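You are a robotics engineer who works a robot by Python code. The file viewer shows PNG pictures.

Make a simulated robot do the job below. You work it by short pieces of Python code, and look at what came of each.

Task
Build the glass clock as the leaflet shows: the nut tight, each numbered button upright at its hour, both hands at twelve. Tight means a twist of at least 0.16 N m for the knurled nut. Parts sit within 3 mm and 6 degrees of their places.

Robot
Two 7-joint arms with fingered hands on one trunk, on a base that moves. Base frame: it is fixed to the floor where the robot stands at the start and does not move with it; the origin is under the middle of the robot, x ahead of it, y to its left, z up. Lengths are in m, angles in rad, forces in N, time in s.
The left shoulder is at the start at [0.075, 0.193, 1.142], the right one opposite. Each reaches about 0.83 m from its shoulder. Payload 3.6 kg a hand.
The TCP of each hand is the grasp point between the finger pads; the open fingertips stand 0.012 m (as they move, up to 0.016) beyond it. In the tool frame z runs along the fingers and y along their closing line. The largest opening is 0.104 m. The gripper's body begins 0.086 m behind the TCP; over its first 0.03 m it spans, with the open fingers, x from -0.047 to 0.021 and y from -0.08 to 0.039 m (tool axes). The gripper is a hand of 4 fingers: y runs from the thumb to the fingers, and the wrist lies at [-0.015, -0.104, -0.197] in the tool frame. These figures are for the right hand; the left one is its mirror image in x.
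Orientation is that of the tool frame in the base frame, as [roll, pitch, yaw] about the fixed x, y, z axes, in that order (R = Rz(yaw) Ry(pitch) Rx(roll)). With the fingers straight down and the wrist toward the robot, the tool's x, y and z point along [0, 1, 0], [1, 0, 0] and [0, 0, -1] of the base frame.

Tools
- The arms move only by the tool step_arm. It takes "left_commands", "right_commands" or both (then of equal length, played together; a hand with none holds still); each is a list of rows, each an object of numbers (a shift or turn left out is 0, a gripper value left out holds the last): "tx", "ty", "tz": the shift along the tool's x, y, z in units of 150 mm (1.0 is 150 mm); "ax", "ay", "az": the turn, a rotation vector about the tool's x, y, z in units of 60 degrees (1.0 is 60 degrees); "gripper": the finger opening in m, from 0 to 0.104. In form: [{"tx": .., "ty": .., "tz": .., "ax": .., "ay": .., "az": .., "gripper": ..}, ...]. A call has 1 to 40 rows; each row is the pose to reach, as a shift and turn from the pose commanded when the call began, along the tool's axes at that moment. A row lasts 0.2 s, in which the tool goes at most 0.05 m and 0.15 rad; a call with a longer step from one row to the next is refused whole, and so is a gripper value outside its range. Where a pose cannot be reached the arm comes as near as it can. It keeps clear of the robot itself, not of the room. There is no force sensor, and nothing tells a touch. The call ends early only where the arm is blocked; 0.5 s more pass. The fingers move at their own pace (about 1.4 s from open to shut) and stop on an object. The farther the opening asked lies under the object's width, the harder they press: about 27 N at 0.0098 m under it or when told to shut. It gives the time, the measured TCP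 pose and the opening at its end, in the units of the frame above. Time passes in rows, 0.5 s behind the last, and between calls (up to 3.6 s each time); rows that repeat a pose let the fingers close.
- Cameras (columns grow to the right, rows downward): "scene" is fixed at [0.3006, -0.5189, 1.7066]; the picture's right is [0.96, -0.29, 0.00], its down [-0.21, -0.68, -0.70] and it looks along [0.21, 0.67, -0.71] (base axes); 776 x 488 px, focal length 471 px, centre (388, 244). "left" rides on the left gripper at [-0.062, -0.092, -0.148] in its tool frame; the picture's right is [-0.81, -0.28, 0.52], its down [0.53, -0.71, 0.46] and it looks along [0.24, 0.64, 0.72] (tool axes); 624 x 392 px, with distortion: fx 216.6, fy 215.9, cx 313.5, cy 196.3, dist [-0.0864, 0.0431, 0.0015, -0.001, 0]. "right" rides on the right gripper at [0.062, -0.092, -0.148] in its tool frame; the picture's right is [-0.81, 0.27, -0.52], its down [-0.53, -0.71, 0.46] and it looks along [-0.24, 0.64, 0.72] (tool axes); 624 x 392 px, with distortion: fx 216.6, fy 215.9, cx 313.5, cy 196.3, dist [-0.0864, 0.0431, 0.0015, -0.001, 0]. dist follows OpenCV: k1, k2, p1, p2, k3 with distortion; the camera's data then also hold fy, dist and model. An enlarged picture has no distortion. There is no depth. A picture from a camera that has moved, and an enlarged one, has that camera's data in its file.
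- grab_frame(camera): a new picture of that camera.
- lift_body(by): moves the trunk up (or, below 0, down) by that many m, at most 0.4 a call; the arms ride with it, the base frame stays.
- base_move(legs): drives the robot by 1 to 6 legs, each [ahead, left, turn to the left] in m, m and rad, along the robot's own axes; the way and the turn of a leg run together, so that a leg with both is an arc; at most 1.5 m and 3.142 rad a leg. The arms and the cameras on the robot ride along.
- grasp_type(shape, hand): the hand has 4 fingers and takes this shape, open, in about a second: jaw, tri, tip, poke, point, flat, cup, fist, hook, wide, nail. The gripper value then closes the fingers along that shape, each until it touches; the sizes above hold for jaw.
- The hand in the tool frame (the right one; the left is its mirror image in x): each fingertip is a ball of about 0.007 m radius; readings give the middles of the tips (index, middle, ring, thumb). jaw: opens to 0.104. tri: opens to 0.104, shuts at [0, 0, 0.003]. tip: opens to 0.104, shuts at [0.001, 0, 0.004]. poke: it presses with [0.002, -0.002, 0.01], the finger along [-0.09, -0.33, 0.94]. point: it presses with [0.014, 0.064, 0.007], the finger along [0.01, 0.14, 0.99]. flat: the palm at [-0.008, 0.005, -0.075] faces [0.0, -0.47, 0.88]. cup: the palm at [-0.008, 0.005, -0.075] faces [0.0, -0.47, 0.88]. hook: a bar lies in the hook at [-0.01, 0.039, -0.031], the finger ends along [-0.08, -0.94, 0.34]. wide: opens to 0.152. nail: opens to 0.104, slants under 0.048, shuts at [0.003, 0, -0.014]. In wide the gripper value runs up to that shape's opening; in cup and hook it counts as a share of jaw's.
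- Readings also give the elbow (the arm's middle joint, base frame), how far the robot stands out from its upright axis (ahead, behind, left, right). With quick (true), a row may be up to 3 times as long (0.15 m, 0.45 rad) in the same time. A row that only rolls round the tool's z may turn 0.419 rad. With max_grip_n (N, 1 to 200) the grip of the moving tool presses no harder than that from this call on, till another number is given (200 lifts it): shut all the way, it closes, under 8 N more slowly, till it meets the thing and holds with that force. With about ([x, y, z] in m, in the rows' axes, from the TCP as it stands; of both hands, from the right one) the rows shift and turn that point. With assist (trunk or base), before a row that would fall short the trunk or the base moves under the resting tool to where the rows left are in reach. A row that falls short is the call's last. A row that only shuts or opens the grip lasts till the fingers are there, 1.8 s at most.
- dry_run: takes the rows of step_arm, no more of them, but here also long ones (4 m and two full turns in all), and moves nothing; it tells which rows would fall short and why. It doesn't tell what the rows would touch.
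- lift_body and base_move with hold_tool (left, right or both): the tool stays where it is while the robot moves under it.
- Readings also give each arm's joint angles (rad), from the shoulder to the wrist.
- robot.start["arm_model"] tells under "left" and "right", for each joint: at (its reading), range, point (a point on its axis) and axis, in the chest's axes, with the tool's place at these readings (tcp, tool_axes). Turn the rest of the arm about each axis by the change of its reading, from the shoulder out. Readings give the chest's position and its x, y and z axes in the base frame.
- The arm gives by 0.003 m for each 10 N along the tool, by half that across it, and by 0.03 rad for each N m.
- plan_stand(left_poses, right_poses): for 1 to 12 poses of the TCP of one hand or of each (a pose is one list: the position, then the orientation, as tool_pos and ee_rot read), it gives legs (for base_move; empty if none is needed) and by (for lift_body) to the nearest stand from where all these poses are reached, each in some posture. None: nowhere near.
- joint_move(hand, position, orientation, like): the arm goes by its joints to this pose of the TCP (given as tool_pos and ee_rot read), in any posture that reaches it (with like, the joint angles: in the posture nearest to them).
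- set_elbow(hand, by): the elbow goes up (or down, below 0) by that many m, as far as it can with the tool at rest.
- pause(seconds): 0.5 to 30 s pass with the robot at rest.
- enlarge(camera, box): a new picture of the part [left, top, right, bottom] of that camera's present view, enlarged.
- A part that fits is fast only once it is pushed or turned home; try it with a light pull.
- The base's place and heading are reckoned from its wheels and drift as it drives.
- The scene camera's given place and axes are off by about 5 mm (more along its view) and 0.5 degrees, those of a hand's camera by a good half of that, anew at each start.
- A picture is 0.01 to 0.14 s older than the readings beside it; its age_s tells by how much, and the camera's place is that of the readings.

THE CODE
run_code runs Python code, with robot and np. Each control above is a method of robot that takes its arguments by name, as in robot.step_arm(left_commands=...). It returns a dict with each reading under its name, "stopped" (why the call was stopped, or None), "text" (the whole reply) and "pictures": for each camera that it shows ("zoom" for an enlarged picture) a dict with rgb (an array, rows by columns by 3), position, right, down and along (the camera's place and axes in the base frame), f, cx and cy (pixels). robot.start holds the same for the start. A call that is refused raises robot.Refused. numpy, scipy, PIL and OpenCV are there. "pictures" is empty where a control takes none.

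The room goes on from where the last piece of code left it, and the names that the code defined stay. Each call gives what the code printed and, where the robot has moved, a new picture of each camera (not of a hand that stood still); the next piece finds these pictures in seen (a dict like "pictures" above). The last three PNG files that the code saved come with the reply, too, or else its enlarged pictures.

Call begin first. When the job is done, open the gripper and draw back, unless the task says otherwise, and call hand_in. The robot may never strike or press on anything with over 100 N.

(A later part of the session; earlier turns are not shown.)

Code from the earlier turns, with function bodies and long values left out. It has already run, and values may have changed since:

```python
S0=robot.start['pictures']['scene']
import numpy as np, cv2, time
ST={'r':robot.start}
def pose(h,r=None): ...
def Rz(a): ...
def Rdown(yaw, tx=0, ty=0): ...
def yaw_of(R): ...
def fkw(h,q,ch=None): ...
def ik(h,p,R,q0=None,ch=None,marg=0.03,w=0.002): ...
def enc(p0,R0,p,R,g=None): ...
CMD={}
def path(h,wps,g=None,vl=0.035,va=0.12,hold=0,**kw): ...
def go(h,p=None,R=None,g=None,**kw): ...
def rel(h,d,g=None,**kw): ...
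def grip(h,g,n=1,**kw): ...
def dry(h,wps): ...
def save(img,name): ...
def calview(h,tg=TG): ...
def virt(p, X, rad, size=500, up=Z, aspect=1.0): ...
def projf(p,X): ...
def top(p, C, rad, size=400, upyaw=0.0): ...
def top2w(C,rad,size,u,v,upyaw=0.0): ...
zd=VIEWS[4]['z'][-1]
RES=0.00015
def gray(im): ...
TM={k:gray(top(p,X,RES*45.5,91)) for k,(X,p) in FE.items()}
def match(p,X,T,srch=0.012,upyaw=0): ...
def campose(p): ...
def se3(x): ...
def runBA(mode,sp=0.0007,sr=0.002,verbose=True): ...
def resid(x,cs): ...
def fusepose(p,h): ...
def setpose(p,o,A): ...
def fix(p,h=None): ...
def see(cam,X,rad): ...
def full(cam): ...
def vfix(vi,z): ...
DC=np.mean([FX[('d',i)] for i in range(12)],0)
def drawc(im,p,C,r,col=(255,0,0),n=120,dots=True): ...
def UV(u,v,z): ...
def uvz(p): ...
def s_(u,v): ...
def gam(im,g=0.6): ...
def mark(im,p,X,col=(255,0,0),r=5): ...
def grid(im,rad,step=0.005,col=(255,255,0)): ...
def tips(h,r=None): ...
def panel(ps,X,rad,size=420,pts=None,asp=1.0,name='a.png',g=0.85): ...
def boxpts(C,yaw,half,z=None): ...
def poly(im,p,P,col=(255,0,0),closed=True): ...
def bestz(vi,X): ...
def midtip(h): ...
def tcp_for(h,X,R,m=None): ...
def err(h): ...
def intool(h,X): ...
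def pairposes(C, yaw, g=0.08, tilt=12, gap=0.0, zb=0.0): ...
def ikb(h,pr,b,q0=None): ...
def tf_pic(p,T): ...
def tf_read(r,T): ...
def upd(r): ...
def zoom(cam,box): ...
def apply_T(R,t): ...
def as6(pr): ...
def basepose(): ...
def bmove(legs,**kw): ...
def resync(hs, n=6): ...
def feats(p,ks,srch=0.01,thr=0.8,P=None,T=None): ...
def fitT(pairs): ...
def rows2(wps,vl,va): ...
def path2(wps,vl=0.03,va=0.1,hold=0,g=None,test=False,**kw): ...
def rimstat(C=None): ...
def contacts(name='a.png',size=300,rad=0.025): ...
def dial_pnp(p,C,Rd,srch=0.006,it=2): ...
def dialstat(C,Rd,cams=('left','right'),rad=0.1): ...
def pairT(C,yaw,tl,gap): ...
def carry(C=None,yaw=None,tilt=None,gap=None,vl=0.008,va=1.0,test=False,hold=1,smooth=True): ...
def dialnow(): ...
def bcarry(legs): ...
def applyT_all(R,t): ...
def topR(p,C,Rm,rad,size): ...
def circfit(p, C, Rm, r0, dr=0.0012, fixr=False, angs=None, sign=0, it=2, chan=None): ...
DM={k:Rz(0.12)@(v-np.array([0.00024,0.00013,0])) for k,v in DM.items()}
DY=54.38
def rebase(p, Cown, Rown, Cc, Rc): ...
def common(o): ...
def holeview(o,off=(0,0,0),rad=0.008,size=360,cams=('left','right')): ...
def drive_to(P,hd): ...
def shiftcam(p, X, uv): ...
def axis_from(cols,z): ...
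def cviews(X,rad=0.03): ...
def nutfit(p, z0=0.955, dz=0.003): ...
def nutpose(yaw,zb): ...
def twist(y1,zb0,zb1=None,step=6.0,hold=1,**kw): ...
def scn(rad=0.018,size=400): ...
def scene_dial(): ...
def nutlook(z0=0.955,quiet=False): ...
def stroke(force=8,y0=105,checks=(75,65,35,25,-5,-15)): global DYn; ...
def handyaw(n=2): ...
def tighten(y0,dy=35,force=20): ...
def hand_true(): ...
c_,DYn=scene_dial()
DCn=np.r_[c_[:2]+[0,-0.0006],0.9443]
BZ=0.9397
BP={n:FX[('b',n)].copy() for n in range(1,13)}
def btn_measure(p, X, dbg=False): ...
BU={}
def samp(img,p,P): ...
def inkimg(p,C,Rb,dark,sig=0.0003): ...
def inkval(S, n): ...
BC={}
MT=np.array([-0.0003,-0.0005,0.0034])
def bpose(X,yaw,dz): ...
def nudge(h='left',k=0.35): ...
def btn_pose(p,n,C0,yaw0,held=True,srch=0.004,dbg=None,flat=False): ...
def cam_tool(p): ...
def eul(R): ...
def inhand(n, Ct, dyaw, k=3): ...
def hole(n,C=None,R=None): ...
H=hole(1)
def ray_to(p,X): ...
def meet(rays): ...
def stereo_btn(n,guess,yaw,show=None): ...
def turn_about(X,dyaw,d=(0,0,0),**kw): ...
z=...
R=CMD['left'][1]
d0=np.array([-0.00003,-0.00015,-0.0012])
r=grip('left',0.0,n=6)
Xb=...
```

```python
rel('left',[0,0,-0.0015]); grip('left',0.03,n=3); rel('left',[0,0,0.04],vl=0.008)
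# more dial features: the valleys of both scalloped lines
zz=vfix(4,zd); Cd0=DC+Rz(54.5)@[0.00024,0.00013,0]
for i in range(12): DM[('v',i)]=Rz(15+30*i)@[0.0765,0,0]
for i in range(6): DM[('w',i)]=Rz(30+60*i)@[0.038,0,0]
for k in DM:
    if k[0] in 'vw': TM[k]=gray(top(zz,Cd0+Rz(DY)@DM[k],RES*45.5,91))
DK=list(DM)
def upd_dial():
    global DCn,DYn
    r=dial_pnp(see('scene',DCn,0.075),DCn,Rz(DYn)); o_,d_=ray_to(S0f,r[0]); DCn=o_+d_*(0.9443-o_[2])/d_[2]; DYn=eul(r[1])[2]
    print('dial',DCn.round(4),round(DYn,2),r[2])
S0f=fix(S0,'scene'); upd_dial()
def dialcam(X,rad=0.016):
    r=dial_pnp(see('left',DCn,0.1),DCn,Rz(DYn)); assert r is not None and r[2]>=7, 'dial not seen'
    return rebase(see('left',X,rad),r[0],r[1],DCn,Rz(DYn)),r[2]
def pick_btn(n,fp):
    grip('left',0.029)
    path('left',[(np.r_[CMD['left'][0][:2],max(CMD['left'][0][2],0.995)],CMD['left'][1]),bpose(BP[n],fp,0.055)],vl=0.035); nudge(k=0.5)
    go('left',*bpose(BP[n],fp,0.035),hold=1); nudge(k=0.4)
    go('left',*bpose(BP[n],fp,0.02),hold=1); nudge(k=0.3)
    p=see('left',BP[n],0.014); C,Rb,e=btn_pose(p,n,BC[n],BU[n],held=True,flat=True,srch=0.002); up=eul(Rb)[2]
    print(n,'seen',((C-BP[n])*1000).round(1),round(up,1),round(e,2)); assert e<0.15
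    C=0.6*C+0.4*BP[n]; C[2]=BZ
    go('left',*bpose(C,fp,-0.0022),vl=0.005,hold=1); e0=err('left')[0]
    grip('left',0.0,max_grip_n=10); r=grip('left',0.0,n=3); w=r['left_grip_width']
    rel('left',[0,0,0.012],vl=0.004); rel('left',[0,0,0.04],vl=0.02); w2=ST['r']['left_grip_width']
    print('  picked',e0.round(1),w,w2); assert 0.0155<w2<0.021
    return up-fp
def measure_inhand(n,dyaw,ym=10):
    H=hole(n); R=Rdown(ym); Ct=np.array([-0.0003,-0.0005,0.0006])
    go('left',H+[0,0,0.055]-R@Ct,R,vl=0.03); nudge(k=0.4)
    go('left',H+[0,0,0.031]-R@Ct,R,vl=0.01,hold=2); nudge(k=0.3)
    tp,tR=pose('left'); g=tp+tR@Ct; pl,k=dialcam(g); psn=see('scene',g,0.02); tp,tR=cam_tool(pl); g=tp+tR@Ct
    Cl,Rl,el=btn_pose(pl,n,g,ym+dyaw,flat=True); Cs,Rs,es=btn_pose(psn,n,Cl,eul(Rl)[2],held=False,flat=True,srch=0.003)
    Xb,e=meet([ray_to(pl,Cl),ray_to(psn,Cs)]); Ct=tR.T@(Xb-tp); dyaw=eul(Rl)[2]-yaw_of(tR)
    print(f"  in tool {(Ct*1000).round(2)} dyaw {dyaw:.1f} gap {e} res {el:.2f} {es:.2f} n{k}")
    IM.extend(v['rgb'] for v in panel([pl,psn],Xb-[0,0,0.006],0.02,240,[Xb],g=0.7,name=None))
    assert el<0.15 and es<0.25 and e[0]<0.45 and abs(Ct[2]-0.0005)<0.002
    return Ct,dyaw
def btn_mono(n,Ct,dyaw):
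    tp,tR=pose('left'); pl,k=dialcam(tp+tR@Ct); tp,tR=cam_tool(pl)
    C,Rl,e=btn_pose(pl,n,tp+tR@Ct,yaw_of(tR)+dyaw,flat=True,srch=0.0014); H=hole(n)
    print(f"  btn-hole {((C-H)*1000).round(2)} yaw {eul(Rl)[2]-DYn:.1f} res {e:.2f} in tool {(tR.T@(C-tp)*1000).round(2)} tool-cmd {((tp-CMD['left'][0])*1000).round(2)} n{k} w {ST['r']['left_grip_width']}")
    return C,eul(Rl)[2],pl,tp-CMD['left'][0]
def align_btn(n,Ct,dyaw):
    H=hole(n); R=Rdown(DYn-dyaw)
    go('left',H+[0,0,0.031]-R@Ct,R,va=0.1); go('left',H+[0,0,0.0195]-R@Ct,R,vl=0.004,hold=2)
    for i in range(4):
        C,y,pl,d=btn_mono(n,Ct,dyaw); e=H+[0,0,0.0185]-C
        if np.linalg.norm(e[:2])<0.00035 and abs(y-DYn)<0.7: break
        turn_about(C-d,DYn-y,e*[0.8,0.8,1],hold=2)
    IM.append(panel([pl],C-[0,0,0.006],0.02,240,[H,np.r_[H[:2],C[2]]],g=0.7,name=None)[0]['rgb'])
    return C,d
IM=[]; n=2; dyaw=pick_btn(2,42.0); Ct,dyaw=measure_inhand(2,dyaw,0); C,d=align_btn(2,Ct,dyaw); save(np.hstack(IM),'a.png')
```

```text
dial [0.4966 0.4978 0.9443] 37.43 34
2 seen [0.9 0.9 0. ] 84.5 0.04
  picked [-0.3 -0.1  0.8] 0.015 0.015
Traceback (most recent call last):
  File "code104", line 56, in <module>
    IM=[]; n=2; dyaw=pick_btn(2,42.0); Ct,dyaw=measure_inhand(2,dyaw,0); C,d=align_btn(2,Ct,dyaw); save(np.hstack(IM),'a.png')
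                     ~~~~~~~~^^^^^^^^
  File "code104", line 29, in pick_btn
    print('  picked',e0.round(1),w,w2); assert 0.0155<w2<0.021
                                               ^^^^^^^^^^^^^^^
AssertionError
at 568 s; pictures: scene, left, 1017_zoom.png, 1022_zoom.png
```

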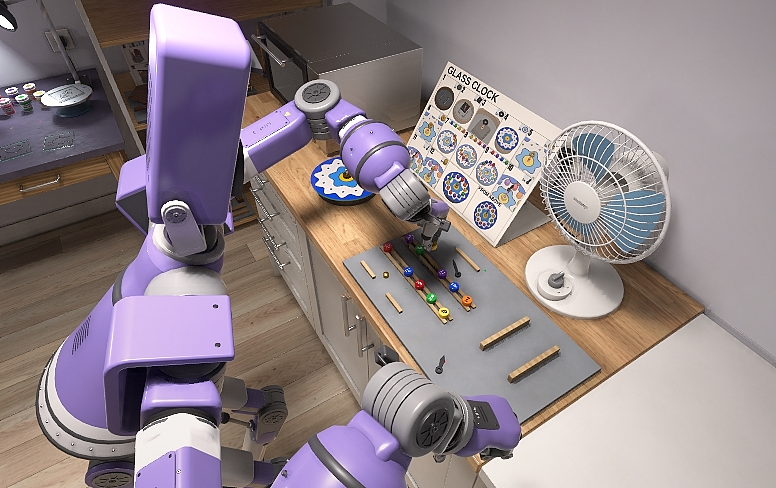

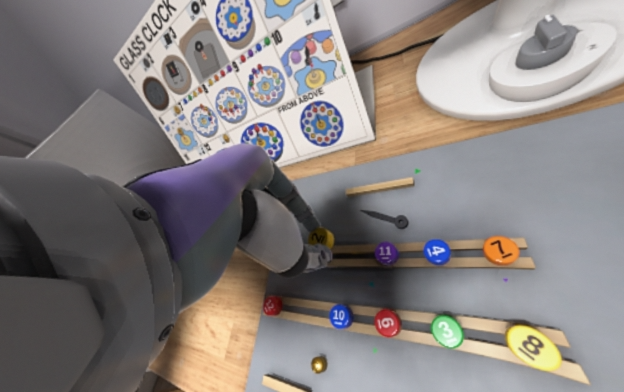

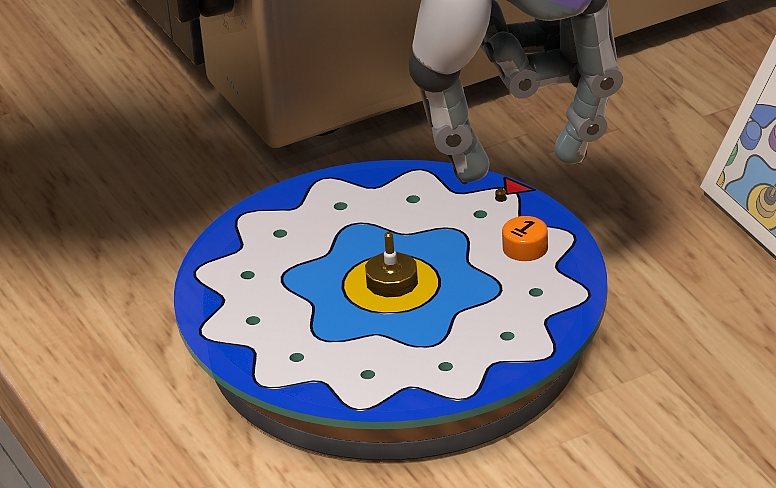

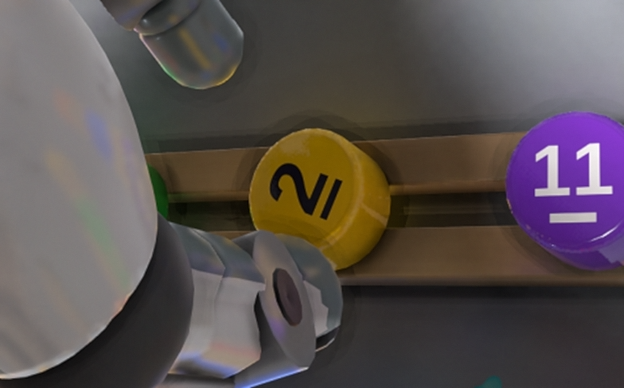

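```python
print(ST['r']['left_fingertips'],ST['r']['left_grip_width'])
X=pose('left')[0]; ps=[see('left',X,0.025),see('scene',X,0.03)]
vs=panel(ps,X-[0,0,0.005],0.024,420,tips('left')[[0,3]],g=0.7)
```

```text
[[-0.0003, 0.0136, 0.004], [0.0083, -0.0031, -0.0593], [0.0251, -0.0041, -0.0662], [0.0003, -0.016, 0.0026]] 0.015
at 568 s; pictures: a.png
```

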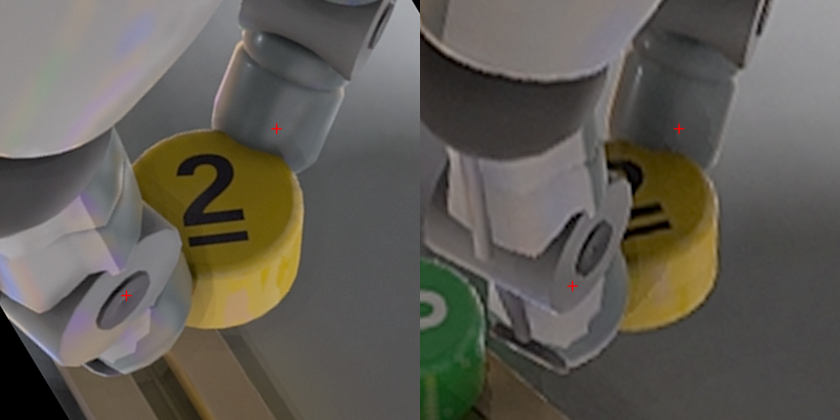

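```python
import inspect
def pick_btn(n,fp):
    grip('left',0.029)
    path('left',[(np.r_[CMD['left'][0][:2],max(CMD['left'][0][2],0.995)],CMD['left'][1]),bpose(BP[n],fp,0.055)],vl=0.035); nudge(k=0.5)
    go('left',*bpose(BP[n],fp,0.035),hold=1); nudge(k=0.4)
    go('left',*bpose(BP[n],fp,0.02),hold=1); nudge(k=0.3)
    p=see('left',BP[n],0.014); C,Rb,e=btn_pose(p,n,BC[n],BU[n],held=True,flat=True,srch=0.002); up=eul(Rb)[2]
    print(n,'seen',((C-BP[n])*1000).round(1),round(up,1),round(e,2)); assert e<0.15
    C=0.6*C+0.4*BP[n]; C[2]=BZ
    go('left',*bpose(C,fp,-0.0025),vl=0.005,hold=1); e0=err('left')[0]
    grip('left',0.0,max_grip_n=10); r=grip('left',0.0,n=3); w=r['left_grip_width']
    rel('left',[0,0,0.012],vl=0.004); w2=ST['r']['left_grip_width']; t=np.array(ST['r']['left_fingertips']); sep=t[0,1]-t[3,1]
    print('  picked',e0.round(1),w,w2,round(sep,4)); assert 0.0275<sep<0.034
    rel('left',[0,0,0.04],vl=0.02)
    return up-fp
IM=[]; Ct,dyaw=measure_inhand(2,84.5-42,0); C,d=align_btn(2,Ct,dyaw); save(np.hstack(IM),'a.png')
```

```text
in tool [-1.07 -0.8   1.02] dyaw 41.8 gap [0.16, 0.16] res 0.06 0.09 n22
  btn-hole [-0.86  0.32 19.51] yaw -0.6 res 0.06 in tool [-1.17 -0.99  1.02] tool-cmd [-0.66  0.39  0.  ] n22 w 0.015
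  btn-hole [ 0.14  0.1  18.31] yaw -0.0 res 0.06 in tool [-1.16 -0.99  1.02] tool-cmd [-0.35  0.43 -0.19] n22 w 0.015
at 575 s; pictures: scene, left, a.png
```

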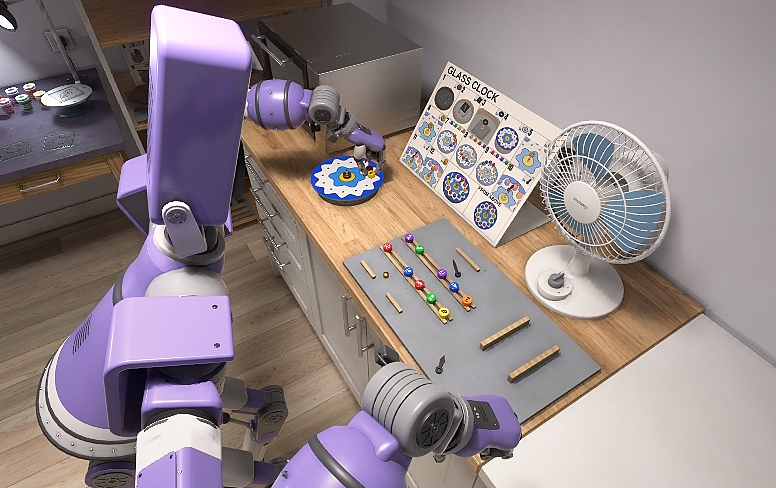

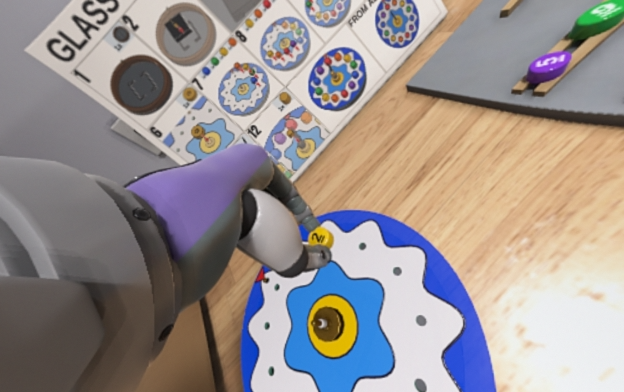

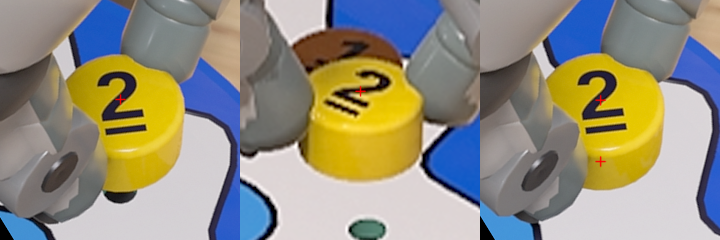

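```python
def press_btn(n,Ct,dyaw,C,d,push=0.0023):
    H=hole(n); z=C[2]-H[2]
    rel('left',[0,0,0.0135-z],vl=0.0012,hold=1); C1,y,pl,d1=btn_mono(n,Ct,dyaw)
    tp,tR=cam_tool(pl); slip=np.linalg.norm((tR.T@(C1-tp)-Ct)[:2])
    if d1[2]-d[2]>0.0008 or slip>0.0007 or np.linalg.norm((C1-H)[:2])>0.0012:
        rel('left',[0,0,0.005],vl=0.002,hold=1); print('  NOT IN',(d1-d)*1000,slip); return False
    z=C1[2]-H[2]
    rel('left',[0,0,0.0113-z-push],vl=0.001,hold=2); print('  pressed',err('left')[0].round(1),ST['r']['left_grip_width'])
    rel('left',[0,0,push+0.0014],vl=0.0015,hold=1)
    tp,tR=pose('left'); pl,k=dialcam(H+[0,0,0.0113]); tp,tR=cam_tool(pl); d2=tp-CMD['left'][0]
    C2,Rl,e=btn_pose(pl,n,H+[0,0,0.0113],DYn,flat=True,srch=0.0014)
    print(f"  pull: arm gave {(d1[2]-d2[2])*1000:.2f} mm, button seen at {((C2-H)*1000).round(2)} res {e:.2f} w {ST['r']['left_grip_width']}")
    IM.append(panel([pl],H+[0,0,0.006],0.02,240,[H+[0,0,0.0113]],g=0.7,name=None)[0]['rgb'])
    rel('left',[0,0,-0.0014]); grip('left',0.029,n=3); rel('left',[0,0,0.035],vl=0.007,hold=1)
    pl,k=dialcam(H+[0,0,0.0113]); C3,Rl,e=btn_pose(pl,n,H+[0,0,0.0113],DYn,flat=True,srch=0.0014)
    print(f"  FINAL {n}: {((C3-H)*1000).round(2)} yaw {eul(Rl)[2]-DYn:.1f} res {e:.2f}")
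    IM.append(panel([pl],H+[0,0,0.006],0.02,240,[H+[0,0,0.0113]],g=0.7,name=None)[0]['rgb'])
    upd_dial(); return True
IM=[]; ok=press_btn(2,Ct,dyaw,C,d); save(np.hstack(IM) if IM else scn(),'a.png')
```

```text
btn-hole [-0.55  0.27 13.78] yaw 0.1 res 0.06 in tool [-1.19 -0.94  1.02] tool-cmd [-1.09  0.62  0.09] n22 w 0.015
  pressed [0.8 1.8 1.5] 0.013
  pull: arm gave 1.57 mm, button seen at [-0.21 -0.01 11.3 ] res 0.14 w 0.0029
  FINAL 2: [-0.03  0.02 11.3 ] yaw -0.5 res 0.02
dial [0.4957 0.493  0.9443] 32.2 30
at 583 s; pictures: scene, left, a.png
```

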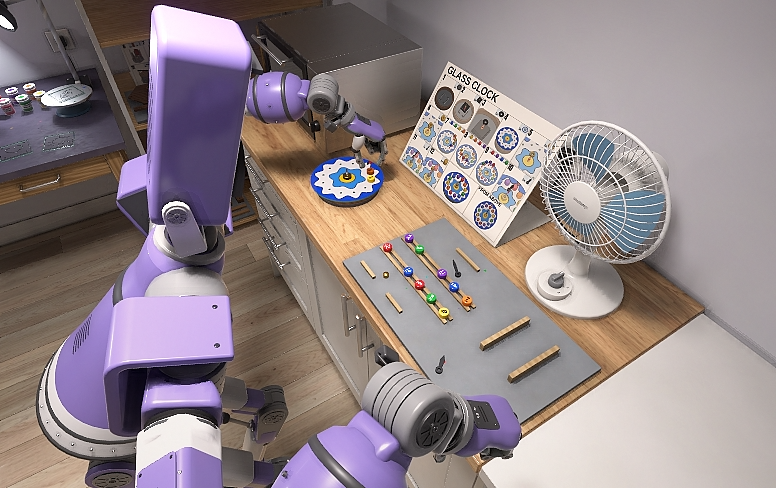

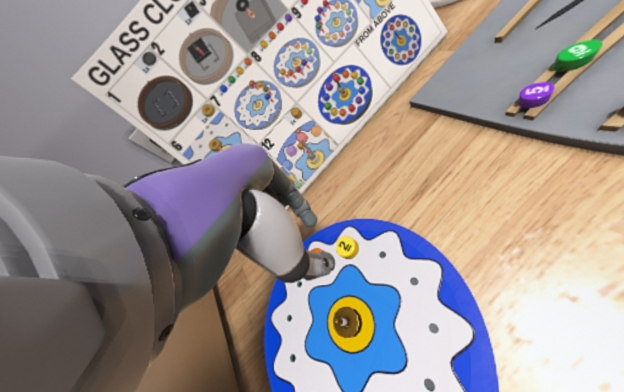

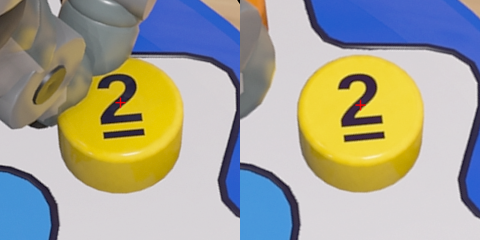

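```python
GW=0.0165
def pick_btn(n,fp):
    grip('left',0.029)
    path('left',[(np.r_[CMD['left'][0][:2],max(CMD['left'][0][2],0.995)],CMD['left'][1]),bpose(BP[n],fp,0.055)],vl=0.035); nudge(k=0.5)
    go('left',*bpose(BP[n],fp,0.035),hold=1); nudge(k=0.4)
    go('left',*bpose(BP[n],fp,0.02),hold=1); nudge(k=0.3)
    p=see('left',BP[n],0.014); C,Rb,e=btn_pose(p,n,BC[n],BU[n],held=True,flat=True,srch=0.002); up=eul(Rb)[2]
    print(n,'seen',((C-BP[n])*1000).round(1),round(up,1),round(e,2)); assert e<0.15
    C=0.6*C+0.4*BP[n]; C[2]=BZ
    go('left',*bpose(C,fp,-0.002),vl=0.005,hold=1); e0=err('left')[0]
    grip('left',GW,max_grip_n=10); r=grip('left',GW,n=3); w=r['left_grip_width']
    rel('left',[0,0,0.012],vl=0.004); w2=ST['r']['left_grip_width']; t=np.array(ST['r']['left_fingertips']); sep=t[0,1]-t[3,1]
    tp,tR=pose('left'); p=see('left',tp,0.014); tp,tR=cam_tool(p); C,Rb,e=btn_pose(p,n,tp+tR@[0,0,0.001],up,flat=True,srch=0.003)
    print('  picked',e0.round(1),w,w2,round(sep,4),(tR.T@(C-tp)*1000).round(1),round(e,2)); assert e<0.15 and np.linalg.norm(tR.T@(C-tp))<0.0035
    rel('left',[0,0,0.04],vl=0.02)
    return eul(Rb)[2]-yaw_of(tR)
MT=np.array([-0.0006,-0.0008,0.0034])
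def dyaw_needed(n): return (DYn-BU[n]+180)%360-180
IM=[]; n=3; dyaw=pick_btn(n,-8-dyaw_needed(n)); Ct,dyaw=measure_inhand(n,dyaw,0); C,d=align_btn(n,Ct,dyaw); save(np.hstack(IM),'a.png')
```

```text
3 seen [ 1.5 -0.5  0. ] 39.4 0.08
  picked [-0.3 -0.6 -0.3] 0.0196 0.0192 0.0317 [-0.2  0.4  1. ] 0.07
  in tool [0.07 1.23 1.7 ] dyaw 42.3 gap [0.06, 0.06] res 0.07 0.10 n20
  btn-hole [-0.79 -0.2  19.76] yaw 0.7 res 0.05 in tool [0.17 0.69 1.7 ] tool-cmd [-0.27 -0.39  0.26] n20 w 0.0179
  btn-hole [-0.04 -0.76 18.8 ] yaw 0.9 res 0.05 in tool [-0.08  0.6   1.7 ] tool-cmd [-0.01 -0.89  0.57] n19 w 0.0187
  btn-hole [ 0.44  0.26 17.62] yaw -0.1 res 0.05 in tool [-0.01  0.76  1.7 ] tool-cmd [ 0.26 -0.51 -0.32] n19 w 0.0174
  btn-hole [-0.39  0.04 19.11] yaw -0.4 res 0.05 in tool [0.2  0.65 1.7 ] tool-cmd [-0.15 -0.75  0.29] n19 w 0.0185
at 605 s; pictures: scene, left, a.png
```

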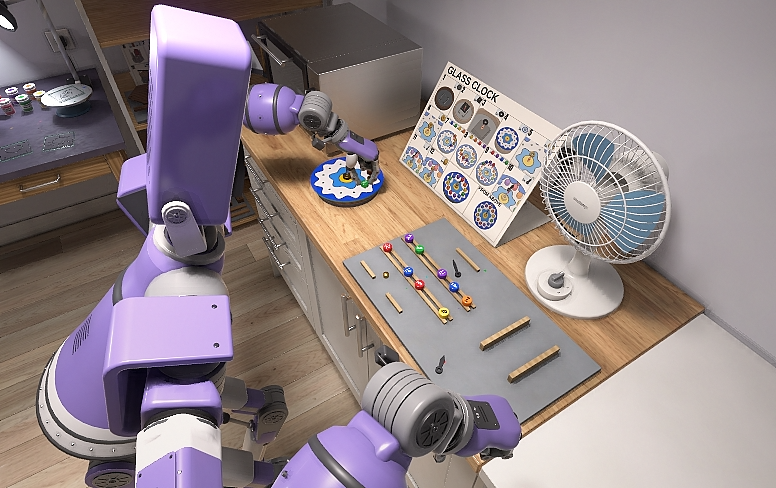

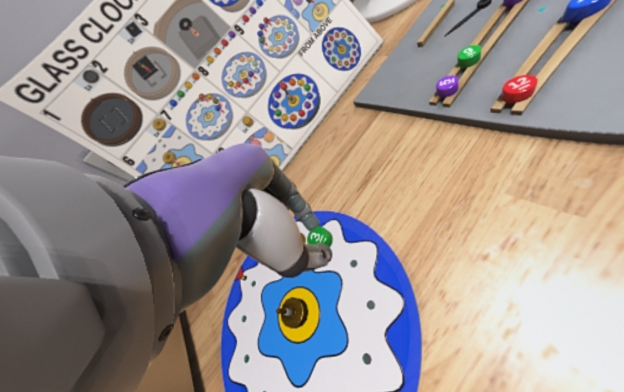

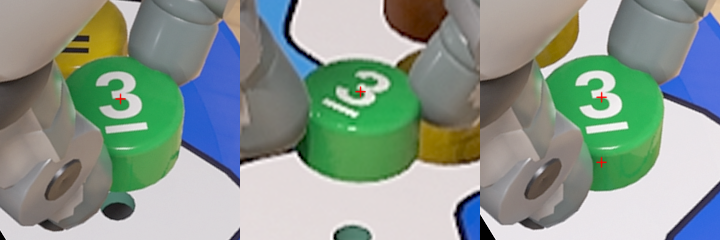

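```python
def final_btn(n,tag='FINAL'):
    H=hole(n); pl,k=dialcam(H+[0,0,0.0113]); C3,Rl,e=btn_pose(pl,n,H+[0,0,0.0113],DYn,flat=True,srch=0.0021); tp,tR=cam_tool(pl); d=tp-CMD['left'][0]
    print(f"  {tag} {n}: {((C3-H)*1000).round(2)} yaw {eul(Rl)[2]-DYn:.1f} res {e:.2f} tool-cmd {(d*1000).round(2)} w {ST['r']['left_grip_width']}")
    return C3,d,pl
def press_btn(n,Ct,dyaw,C,d,push=0.0025):
    H=hole(n); z=C[2]-H[2]
    rel('left',[0,0,0.0135-z],vl=0.0012,hold=1); C1,y,pl,d1=btn_mono(n,Ct,dyaw)
    if d1[2]-d[2]>0.0012 or np.linalg.norm((C1-H)[:2])>0.0011:
        rel('left',[0,0,0.005],vl=0.002,hold=1); print('  NOT IN',(d1-d)*1000); return False
    z=C1[2]-H[2]; p0,R0=CMD['left']; dz=0.0113-z-push
    rows=[enc(p0,R0,p0+[0,0,dz*k/5],R0) for k in (1,2,3,4,5,5,5)]+[enc(p0,R0,p0+[0,0,dz+0.002],R0,0.029)]*6
    upd(robot.step_arm(left_commands=rows)); CMD['left']=(p0+[0,0,dz+0.002],R0)
    rel('left',[0,0,0.001],hold=1); return True
def pull_btn(n):
    H=hole(n); C3,d,pl=final_btn(n,'set'); R=CMD['left'][1]
    go('left',C3-[0,0,0.0018]-R@MT-d,hold=2); 
    grip('left',GW,max_grip_n=4); grip('left',GW,n=4); Ca,da,pl=final_btn(n,'gripped')
    rel('left',[0,0,0.0018],vl=0.001,hold=1); Cb,db,pl=final_btn(n,'pulled')
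    IM.append(panel([pl],H+[0,0,0.006],0.02,240,[H+[0,0,0.0113]],g=0.7,name=None)[0]['rgb'])
    fast=np.linalg.norm(Cb-Ca)<0.0004; print('  fast' if fast else '  LOOSE','arm gave',round((da[2]-db[2])*1000,2))
    rel('left',[0,0,-0.0018]); grip('left',0.029,n=3); return fast
def leave_btn(n):
    rel('left',[0,0,0.035],vl=0.007,hold=1); C3,d,pl=final_btn(n); H=hole(n)
    IM.append(panel([pl],H+[0,0,0.006],0.02,240,[H+[0,0,0.0113]],g=0.7,name=None)[0]['rgb']); upd_dial()
IM=[]; C,y,pl,d=btn_mono(n,Ct,dyaw)
if np.linalg.norm((C-hole(n))[:2])<0.0006 and press_btn(n,Ct,dyaw,C,d):
    if pull_btn(n): leave_btn(n)
save(np.hstack(IM) if IM else scn(),'a.png')
```

```text
btn-hole [-0.44 -0.25 19.12] yaw -0.2 res 0.05 in tool [-0.1  0.7  1.7] tool-cmd [-0.5  -0.7   0.91] n19 w 0.0184
  btn-hole [ 0.15 -0.15 12.73] yaw 0.7 res 0.05 in tool [0.05 0.95 1.7 ] tool-cmd [-0.19 -0.69  0.15] n19 w 0.0175
  set 3: [-0.08  0.01 11.3 ] yaw 0.3 res 0.02 tool-cmd [-0.45 -0.61  0.02] w 0.0298
  gripped 3: [-0.02  0.05 11.3 ] yaw 0.3 res 0.02 tool-cmd [ 0.   -0.53 -0.51] w 0.0189
  pulled 3: [-0.01 -0.04 11.3 ] yaw 0.3 res 0.03 tool-cmd [ 0.02 -0.54 -1.7 ] w 0.0185
  fast arm gave 1.19
  FINAL 3: [ 0.02 -0.01 11.3 ] yaw 0.1 res 0.05 tool-cmd [-0.78 -0.23  0.35] w 0.0294
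dial [0.4957 0.4931 0.9443] 32.18 29
at 618 s; pictures: scene, left, a.png
```

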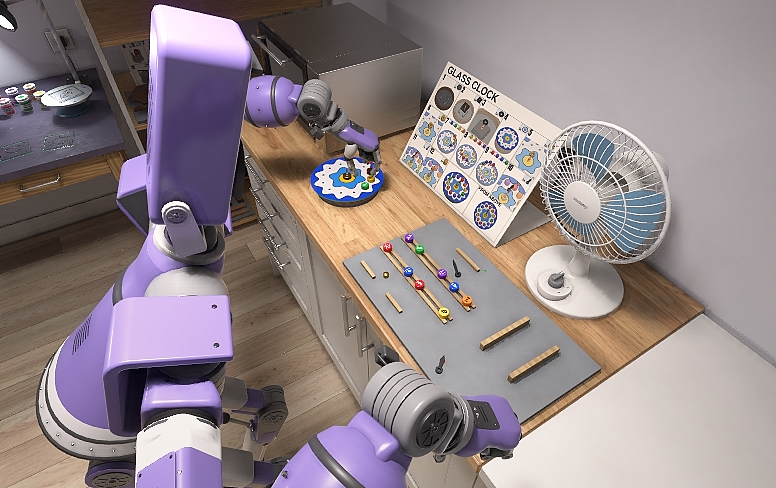

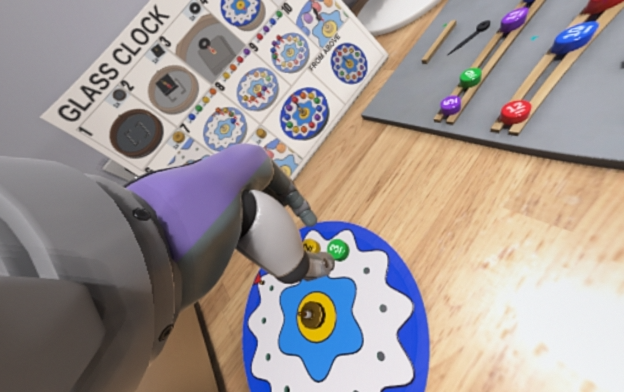

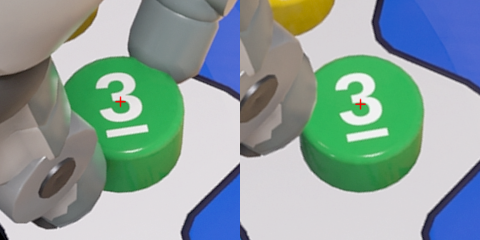

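```python
def align_btn(n,Ct,dyaw):
    H=hole(n); R=Rdown(DYn-dyaw)
    go('left',H+[0,0,0.031]-R@Ct,R,va=0.1); go('left',H+[0,0,0.0195]-R@Ct,R,vl=0.004,hold=2)
    for i in range(6):
        C,y,pl,d=btn_mono(n,Ct,dyaw); e=H+[0,0,0.019]-C
        if np.linalg.norm(e[:2])<0.0005 and abs(y-DYn)<1.0: break
        assert i<5 and np.linalg.norm(e)<0.005
        turn_about(C-d,DYn-y,e*[0.65,0.65,0.5],hold=2)
    IM.append(panel([pl],C-[0,0,0.006],0.02,240,[H,np.r_[H[:2],C[2]]],g=0.7,name=None)[0]['rgb'])
    return C,d
def do_btn(n,fq,ym=10):
    global Ct,dyaw,C,d
    dyaw=pick_btn(n,fq-dyaw_needed(n)); Ct,dyaw=measure_inhand(n,dyaw,ym); C,d=align_btn(n,Ct,dyaw)
    if not press_btn(n,Ct,dyaw,C,d): return False
    if not pull_btn(n): return False
    leave_btn(n); return True
IM=[]
try: print(do_btn(4,80))
finally: save(np.hstack(IM) if IM else scn(),'a.png')
```

```text
4 seen [2. 0. 0.] -60.2 0.1
  picked [0.2 0.3 0.3] 0.0184 0.0174 0.0308 [-0.6 -1.2  1. ] 0.08
  in tool [-0.32 -1.54  1.6 ] dyaw -47.6 gap [0.04, 0.04] res 0.03 0.04 n20
  btn-hole [ 0.81  0.86 19.15] yaw -0.5 res 0.05 in tool [-0.71 -2.2   1.6 ] tool-cmd [ 0.54  1.59 -0.35] n16 w 0.0139
  btn-hole [-0.09  0.33 19.03] yaw 0.5 res 0.05 in tool [-0.62 -1.96  1.6 ] tool-cmd [ 0.22  1.37 -0.4 ] n16 w 0.0152
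  btn-hole [ 0.04  0.26 13.78] yaw 2.1 res 0.05 in tool [-0.56 -1.96  1.6 ] tool-cmd [ 0.41  1.28 -0.11] n16 w 0.0153
  set 4: [ 0.28 -0.27 11.3 ] yaw 1.2 res 0.03 tool-cmd [-0.26  1.65 -0.89] w 0.0308
  gripped 4: [ 0.29 -0.24 11.3 ] yaw 1.1 res 0.04 tool-cmd [-0.1   1.52  0.09] w 0.0196
  pulled 4: [ 0.33 -0.13 11.3 ] yaw 0.9 res 0.07 tool-cmd [-0.13  2.08 -0.77] w 0.019
  fast arm gave 0.86
  FINAL 4: [ 0.27 -0.18 11.3 ] yaw 1.3 res 0.06 tool-cmd [-0.79  1.82  0.02] w 0.0308
dial [0.4961 0.4933 0.9443] 32.37 26
True
at 652 s; pictures: scene, left, a.png
```

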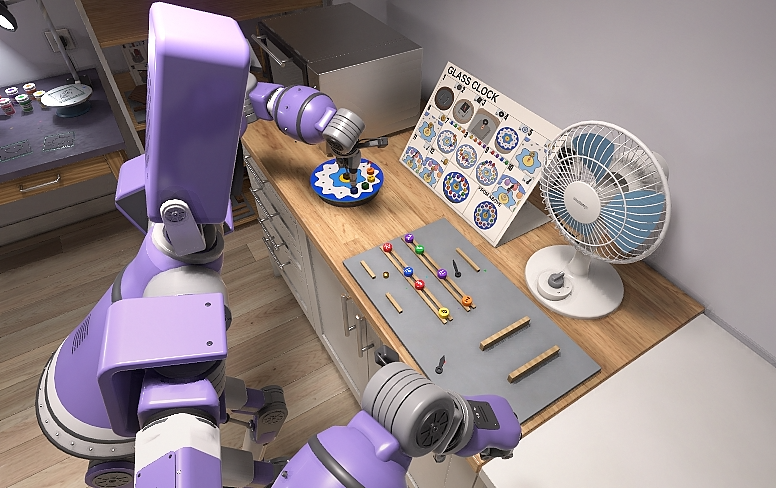

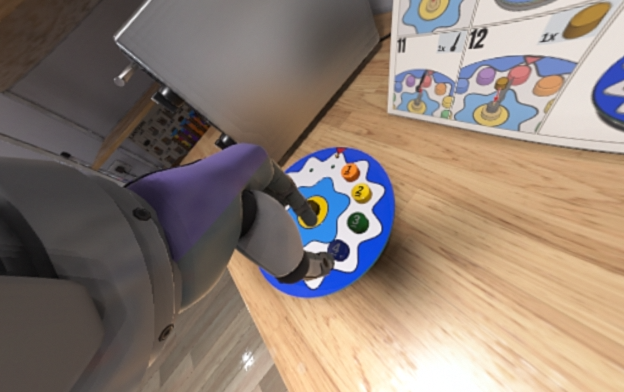

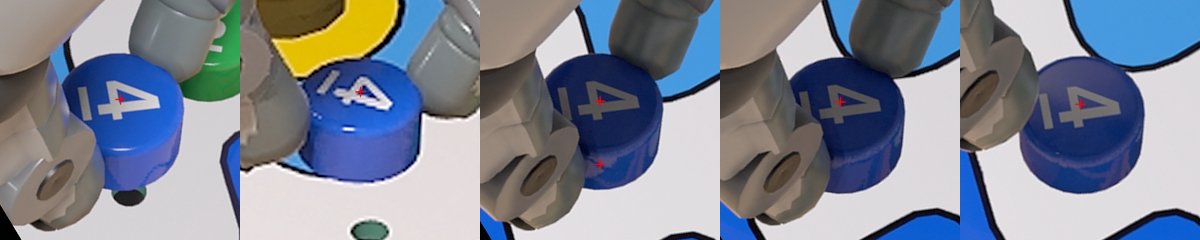

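```python
def run_btns(lst):
    global IM
    rows=[]
    try:
        for n,fq in lst:
            IM=[]; rows.append(IM); ok=do_btn(n,fq); print(n,ok)
            if not ok: break
    finally:
        rows=[np.hstack(r+[np.zeros((240,240,3),np.uint8)]*(5-len(r))) for r in rows]; save(np.vstack(rows),'a.png')
run_btns([(5,45),(6,70)])
```

```text
5 seen [ 0.6 -0.5  0. ] 39.0 0.06
  picked [ 1.5 -0.1 -0.6] 0.0201 0.0201 0.0297 [-0.4 -0.4  1. ] 0.05
  in tool [0.22 0.03 1.4 ] dyaw -13.1 gap [0.02, 0.02] res 0.03 0.06 n17
  btn-hole [-0.84  0.91 18.69] yaw 0.0 res 0.05 in tool [-0.37 -0.25  1.4 ] tool-cmd [-1.05  1.53 -0.81] n16 w 0.0194
  btn-hole [-0.06 -0.06 19.77] yaw 0.7 res 0.06 in tool [-0.24  0.03  1.4 ] tool-cmd [-0.92  0.86  0.12] n15 w 0.0192
  btn-hole [-0.24  0.37 13.05] yaw 0.4 res 0.06 in tool [-0.39 -0.47  1.4 ] tool-cmd [-0.85  1.74 -0.34] n15 w 0.0184
  set 5: [ 0.02 -0.36 11.3 ] yaw 1.6 res 0.02 tool-cmd [-0.54  1.09 -0.55] w 0.0295
  gripped 5: [-0.07 -0.18 11.3 ] yaw 1.3 res 0.03 tool-cmd [-0.88  1.56 -0.15] w 0.0183
  pulled 5: [-0.03 -0.15 11.3 ] yaw 1.3 res 0.04 tool-cmd [-0.92  1.37 -1.26] w 0.0179
  fast arm gave 1.12
  FINAL 5: [ 0.07 -0.17 11.3 ] yaw 2.0 res 0.07 tool-cmd [-0.92  0.85  0.92] w 0.0292
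dial [0.496  0.4932 0.9443] 32.42 24
5 True
6 seen [ 0.9 -0.1  0. ] -60.3 0.03
  picked [ 0.4  0.3 -0.7] 0.0194 0.0181 0.0315 [-1.1  0.8  1. ] 0.03
  in tool [-1.72  0.29  1.21] dyaw -38.8 gap [0.04, 0.04] res 0.03 0.06 n15
  btn-hole [ 0.39  1.09 19.5 ] yaw -0.2 res 0.03 in tool [-1.77  0.19  1.21] tool-cmd [0.38 1.21 0.01] n24 w 0.0174
  btn-hole [ 0.45  1.12 19.67] yaw -0.2 res 0.03 in tool [-1.77  0.19  1.21] tool-cmd [0.69 1.95 0.43] n24 w 0.0174
  btn-hole [ 0.08  0.15 19.66] yaw -0.1 res 0.03 in tool [-1.77  0.19  1.21] tool-cmd [0.61 1.72 0.75] n24 w 0.0174
  btn-hole [-0.11  0.13 13.22] yaw 0.2 res 0.03 in tool [-1.77  0.21  1.21] tool-cmd [0.41 1.67 0.48] n24 w 0.0174
  set 6: [ 0.   -0.31 11.3 ] yaw -0.3 res 0.03 tool-cmd [-0.9   2.39  0.24] w 0.0293
  gripped 6: [-0.01 -0.28 11.3 ] yaw -0.2 res 0.03 tool-cmd [-1.6   2.33  0.37] w 0.0184
  pulled 6: [ 0.02 -0.23 11.3 ] yaw 0.1 res 0.03 tool-cmd [-1.22  2.39 -0.72] w 0.0179
  fast arm gave 1.09
  FINAL 6: [-0.03 -0.27 11.3 ] yaw -0.6 res 0.07 tool-cmd [-0.79  1.75  0.35] w 0.0286
dial [0.4971 0.4928 0.9443] 32.97 26
6 True
at 713 s; pictures: scene, left, a.png
```

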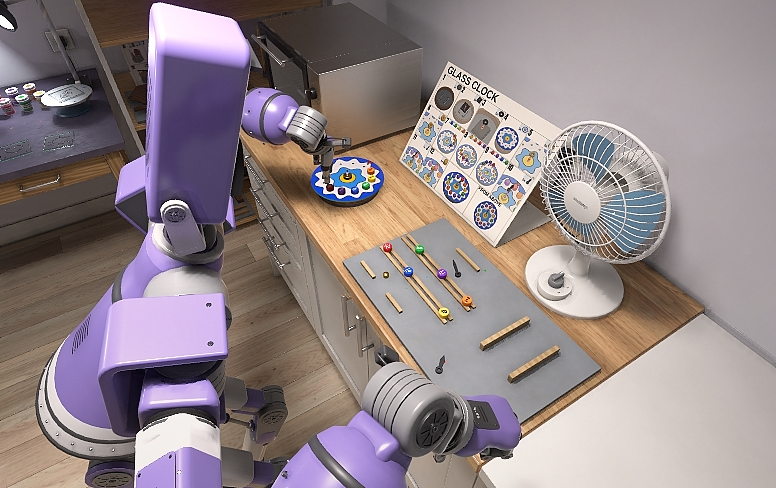

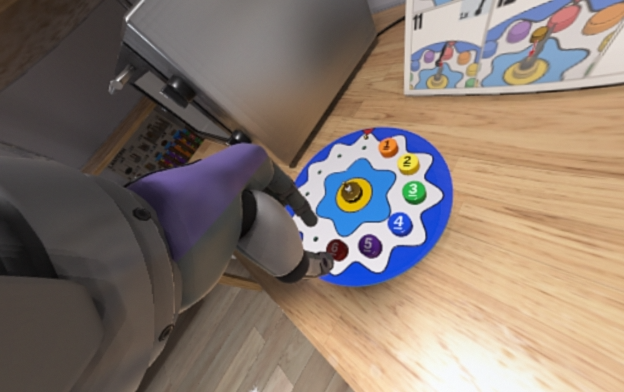

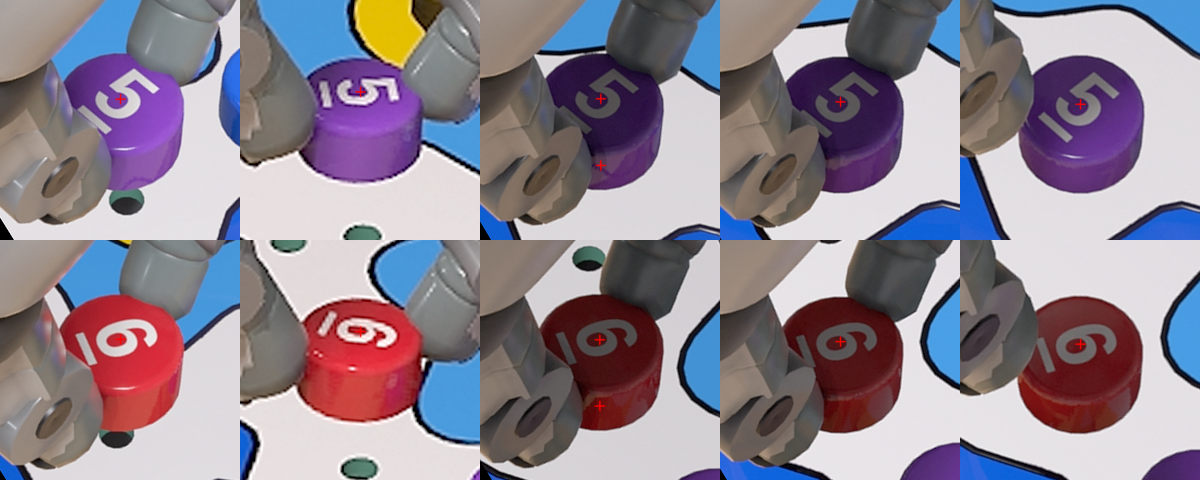

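```python
run_btns([(7,10),(8,20)])
```

```text
7 seen [ 1.1 -0.9  0. ] 39.3 0.04
  picked [-0.2 -0.3  0.3] 0.0186 0.0172 0.0294 [-2.2 -0.1  1. ] 0.07
  in tool [-1.92  0.27  2.  ] dyaw 20.4 gap [0.01, 0.01] res 0.04 0.07 n17
  btn-hole [-1.45  1.26 19.99] yaw -0.5 res 0.03 in tool [-1.91  0.25  2.  ] tool-cmd [-1.41  1.28  0.48] n17 w 0.0171
  btn-hole [-0.56  0.97 19.91] yaw 0.0 res 0.03 in tool [-1.91  0.25  2.  ] tool-cmd [-1.46  1.81  0.91] n17 w 0.0171
  btn-hole [ 0.12 -0.36 18.81] yaw 0.0 res 0.04 in tool [-1.92  0.25  2.  ] tool-cmd [-1.14  1.11  0.26] n16 w 0.0171
  btn-hole [-0.35  0.03 13.54] yaw 0.1 res 0.03 in tool [-1.85  0.38  2.  ] tool-cmd [-1.73  1.4   0.3 ] n17 w 0.0171
  set 7: [-0.28  0.16 11.3 ] yaw -1.1 res 0.03 tool-cmd [-1.35  2.13  0.47] w 0.0255
  gripped 7: [-0.27 -0.04 11.3 ] yaw -1.0 res 0.04 tool-cmd [-1.08  1.81 -0.33] w 0.0211
  pulled 7: [-0.29 -0.02 11.3 ] yaw -1.0 res 0.03 tool-cmd [-1.06  1.9  -1.53] w 0.0205
  fast arm gave 1.2
  FINAL 7: [-0.14  0.05 11.3 ] yaw -1.3 res 0.14 tool-cmd [-1.03  1.87  0.18] w 0.0316
dial [0.497  0.4928 0.9443] 32.99 30
7 True
8 seen [ 1.3 -1.3  0. ] -25.7 0.03
  picked [1.1 0.  0. ] 0.0193 0.0192 0.0316 [-0.7 -1.   1. ] 0.06
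  in tool [-0.33 -0.52  2.12] dyaw 10.3 gap [0.04, 0.04] res 0.06 0.09 n23
  btn-hole [-0.52  0.61 19.13] yaw -0.3 res 0.07 in tool [-0.32 -0.6   2.12] tool-cmd [-0.44  0.64 -0.38] n24 w 0.0184
  btn-hole [-0.47  0.62 19.1 ] yaw 0.2 res 0.07 in tool [-0.32 -0.6   2.12] tool-cmd [-0.73  1.06 -0.34] n24 w 0.0184
  btn-hole [-0.54  0.67 19.05] yaw -0.3 res 0.07 in tool [-0.32 -0.6   2.12] tool-cmd [-1.1   1.5  -0.34] n24 w 0.0184
  btn-hole [ 0.02 -0.58 19.05] yaw 0.2 res 0.07 in tool [-0.32 -0.6   2.12] tool-cmd [-0.89  0.68 -0.31] n24 w 0.0184
  btn-hole [ 0.1  -0.59 19.14] yaw 0.2 res 0.07 in tool [-0.32 -0.6   2.12] tool-cmd [-0.8  0.3 -0.2] n24 w 0.0184
  btn-hole [ 0.41  0.38 19.1 ] yaw -0.3 res 0.07 in tool [-0.32 -0.6   2.12] tool-cmd [-0.42  0.89 -0.17] n24 w 0.0184
Traceback (most recent call last):
  File "code112", line 1, in <module>
    run_btns([(7,10),(8,20)])
    ~~~~~~~~^^^^^^^^^^^^^^^^^
  File "code111", line 7, in run_btns
    IM=[]; rows.append(IM); ok=do_btn(n,fq); print(n,ok)
                               ~~~~~~^^^^^^
  File "code110", line 14, in do_btn
    dyaw=pick_btn(n,fq-dyaw_needed(n)); Ct,dyaw=measure_inhand(n,dyaw,ym); C,d=align_btn(n,Ct,dyaw)
                                                                               ~~~~~~~~~^^^^^^^^^^^
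  File "code110", line 8, in align_btn
    assert i<5 and np.linalg.norm(e)<0.005
           ^^^^^^^^^^^^^^^^^^^^^^^^^^^^^^^
AssertionError
at 767 s; pictures: scene, left, a.png
```

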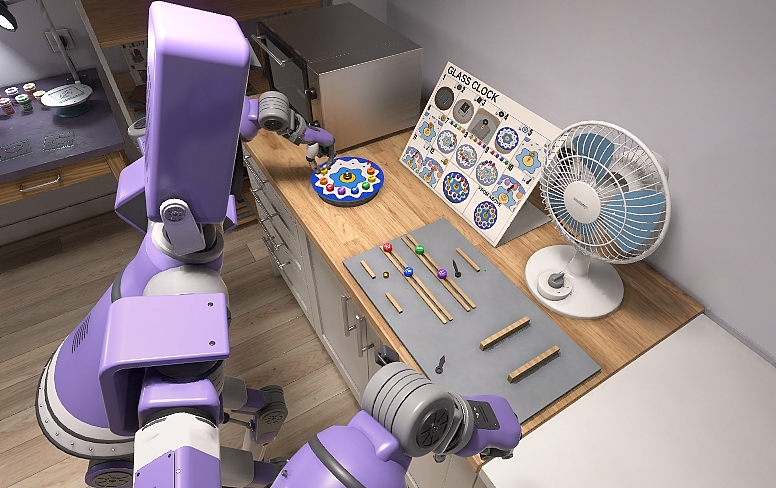

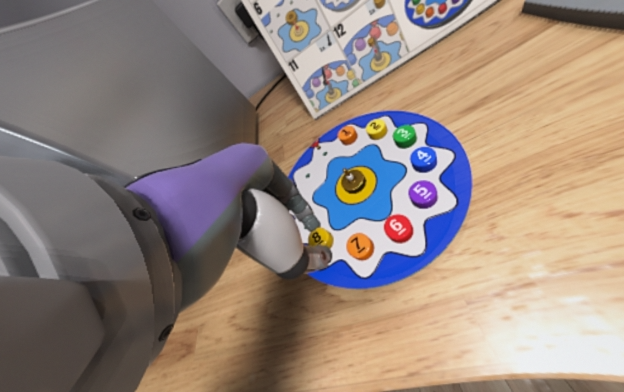

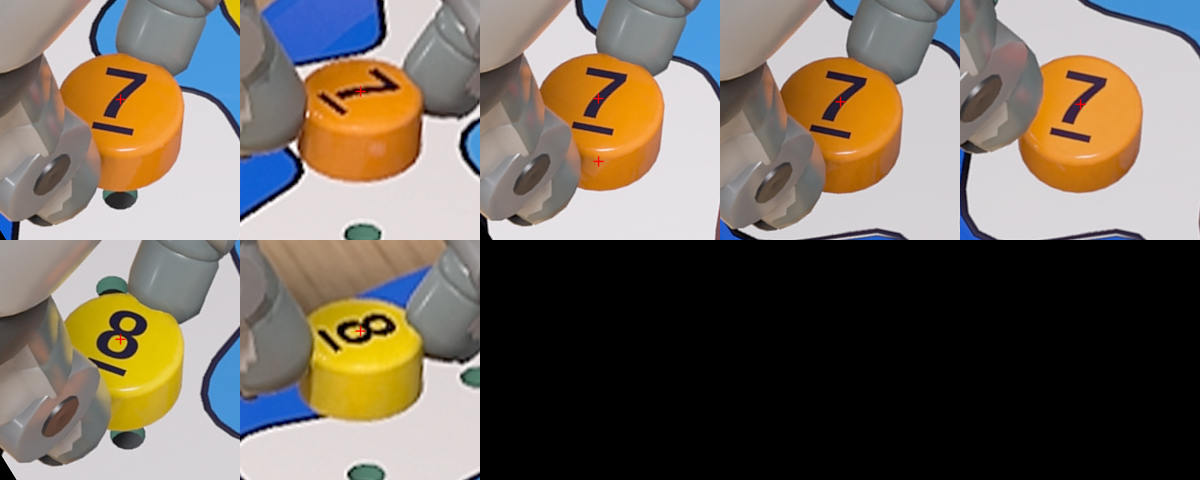

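```python
def align_btn(n,Ct,dyaw):
    H=hole(n); R=Rdown(DYn-dyaw)
    go('left',H+[0,0,0.031]-R@Ct,R,va=0.1); go('left',H+[0,0,0.0195]-R@Ct,R,vl=0.004,hold=2)
    for i in range(7):
        C,y,pl,d=btn_mono(n,Ct,dyaw); e=H+[0,0,0.019]-C
        if np.linalg.norm(e[:2])<(0.0005 if i<2 else 0.0007) and abs(y-DYn)<1.0: break
        assert i<6 and np.linalg.norm(e)<0.005
        turn_about(C-d,DYn-y,e*[0.65,0.65,0.5],hold=2)
    IM.append(panel([pl],C-[0,0,0.006],0.02,240,[H,np.r_[H[:2],C[2]]],g=0.7,name=None)[0]['rgb'])
    return C,d
IM=[]; n=8; C,y,pl,d=btn_mono(n,Ct,dyaw)
if press_btn(n,Ct,dyaw,C,d):
    if pull_btn(n): leave_btn(n)
save(np.hstack(IM) if IM else scn(),'a.png')
fp=-10-dyaw_needed(12); print(fp, dry('left',[(np.r_[CMD['left'][0][:2],0.997],CMD['left'][1]),bpose(BP[12],fp,0.055),bpose(BP[12],fp,0.0)])[:300])
q,e=ik('left',*bpose(BP[12],fp,0.0)); print(q,e,fkw('left',q)[2][[3,5]])
```

```text
btn-hole [ 0.41  0.38 19.1 ] yaw -0.3 res 0.07 in tool [-0.32 -0.6   2.12] tool-cmd [-0.42  0.89 -0.17] n24 w 0.0184
  btn-hole [-0.44  0.54 13.47] yaw 2.4 res 0.06 in tool [-0.41 -0.61  2.12] tool-cmd [-1.3   1.12 -0.2 ] n24 w 0.0184
  set 8: [-0.27  0.07 11.3 ] yaw 3.2 res 0.05 tool-cmd [-1.02  0.68 -0.53] w 0.0291
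  gripped 8: [-0.27  0.02 11.3 ] yaw 3.2 res 0.05 tool-cmd [-0.7   0.9  -0.08] w 0.0175
  pulled 8: [-0.21  0.06 11.3 ] yaw 3.2 res 0.05 tool-cmd [-0.91  1.03 -0.67] w 0.0191
  fast arm gave 0.6
  FINAL 8: [-0.23 -0.01 11.3 ] yaw 3.0 res 0.13 tool-cmd [-0.5   0.86 -0.22] w 0.0308
dial [0.497  0.4928 0.9443] 32.99 30
-68.38768203831907 every row is in reach
left fingertips at the last pose, as now bent (base frame): [[0.537, 0.198, 0.938], [0.536, 0.225, 0.989], [0.55, 0.234, 0.998], [0.521, 0.238, 0.939]]
[ 2.1238  1.13   -1.6449  2.0393  1.7799 -0.9121 -0.3599] 6.995616842811956e-05 [[0.3031 0.5285 1.153 ]
 [0.5026 0.3191 1.1403]]
at 780 s; pictures: scene, left, a.png
```

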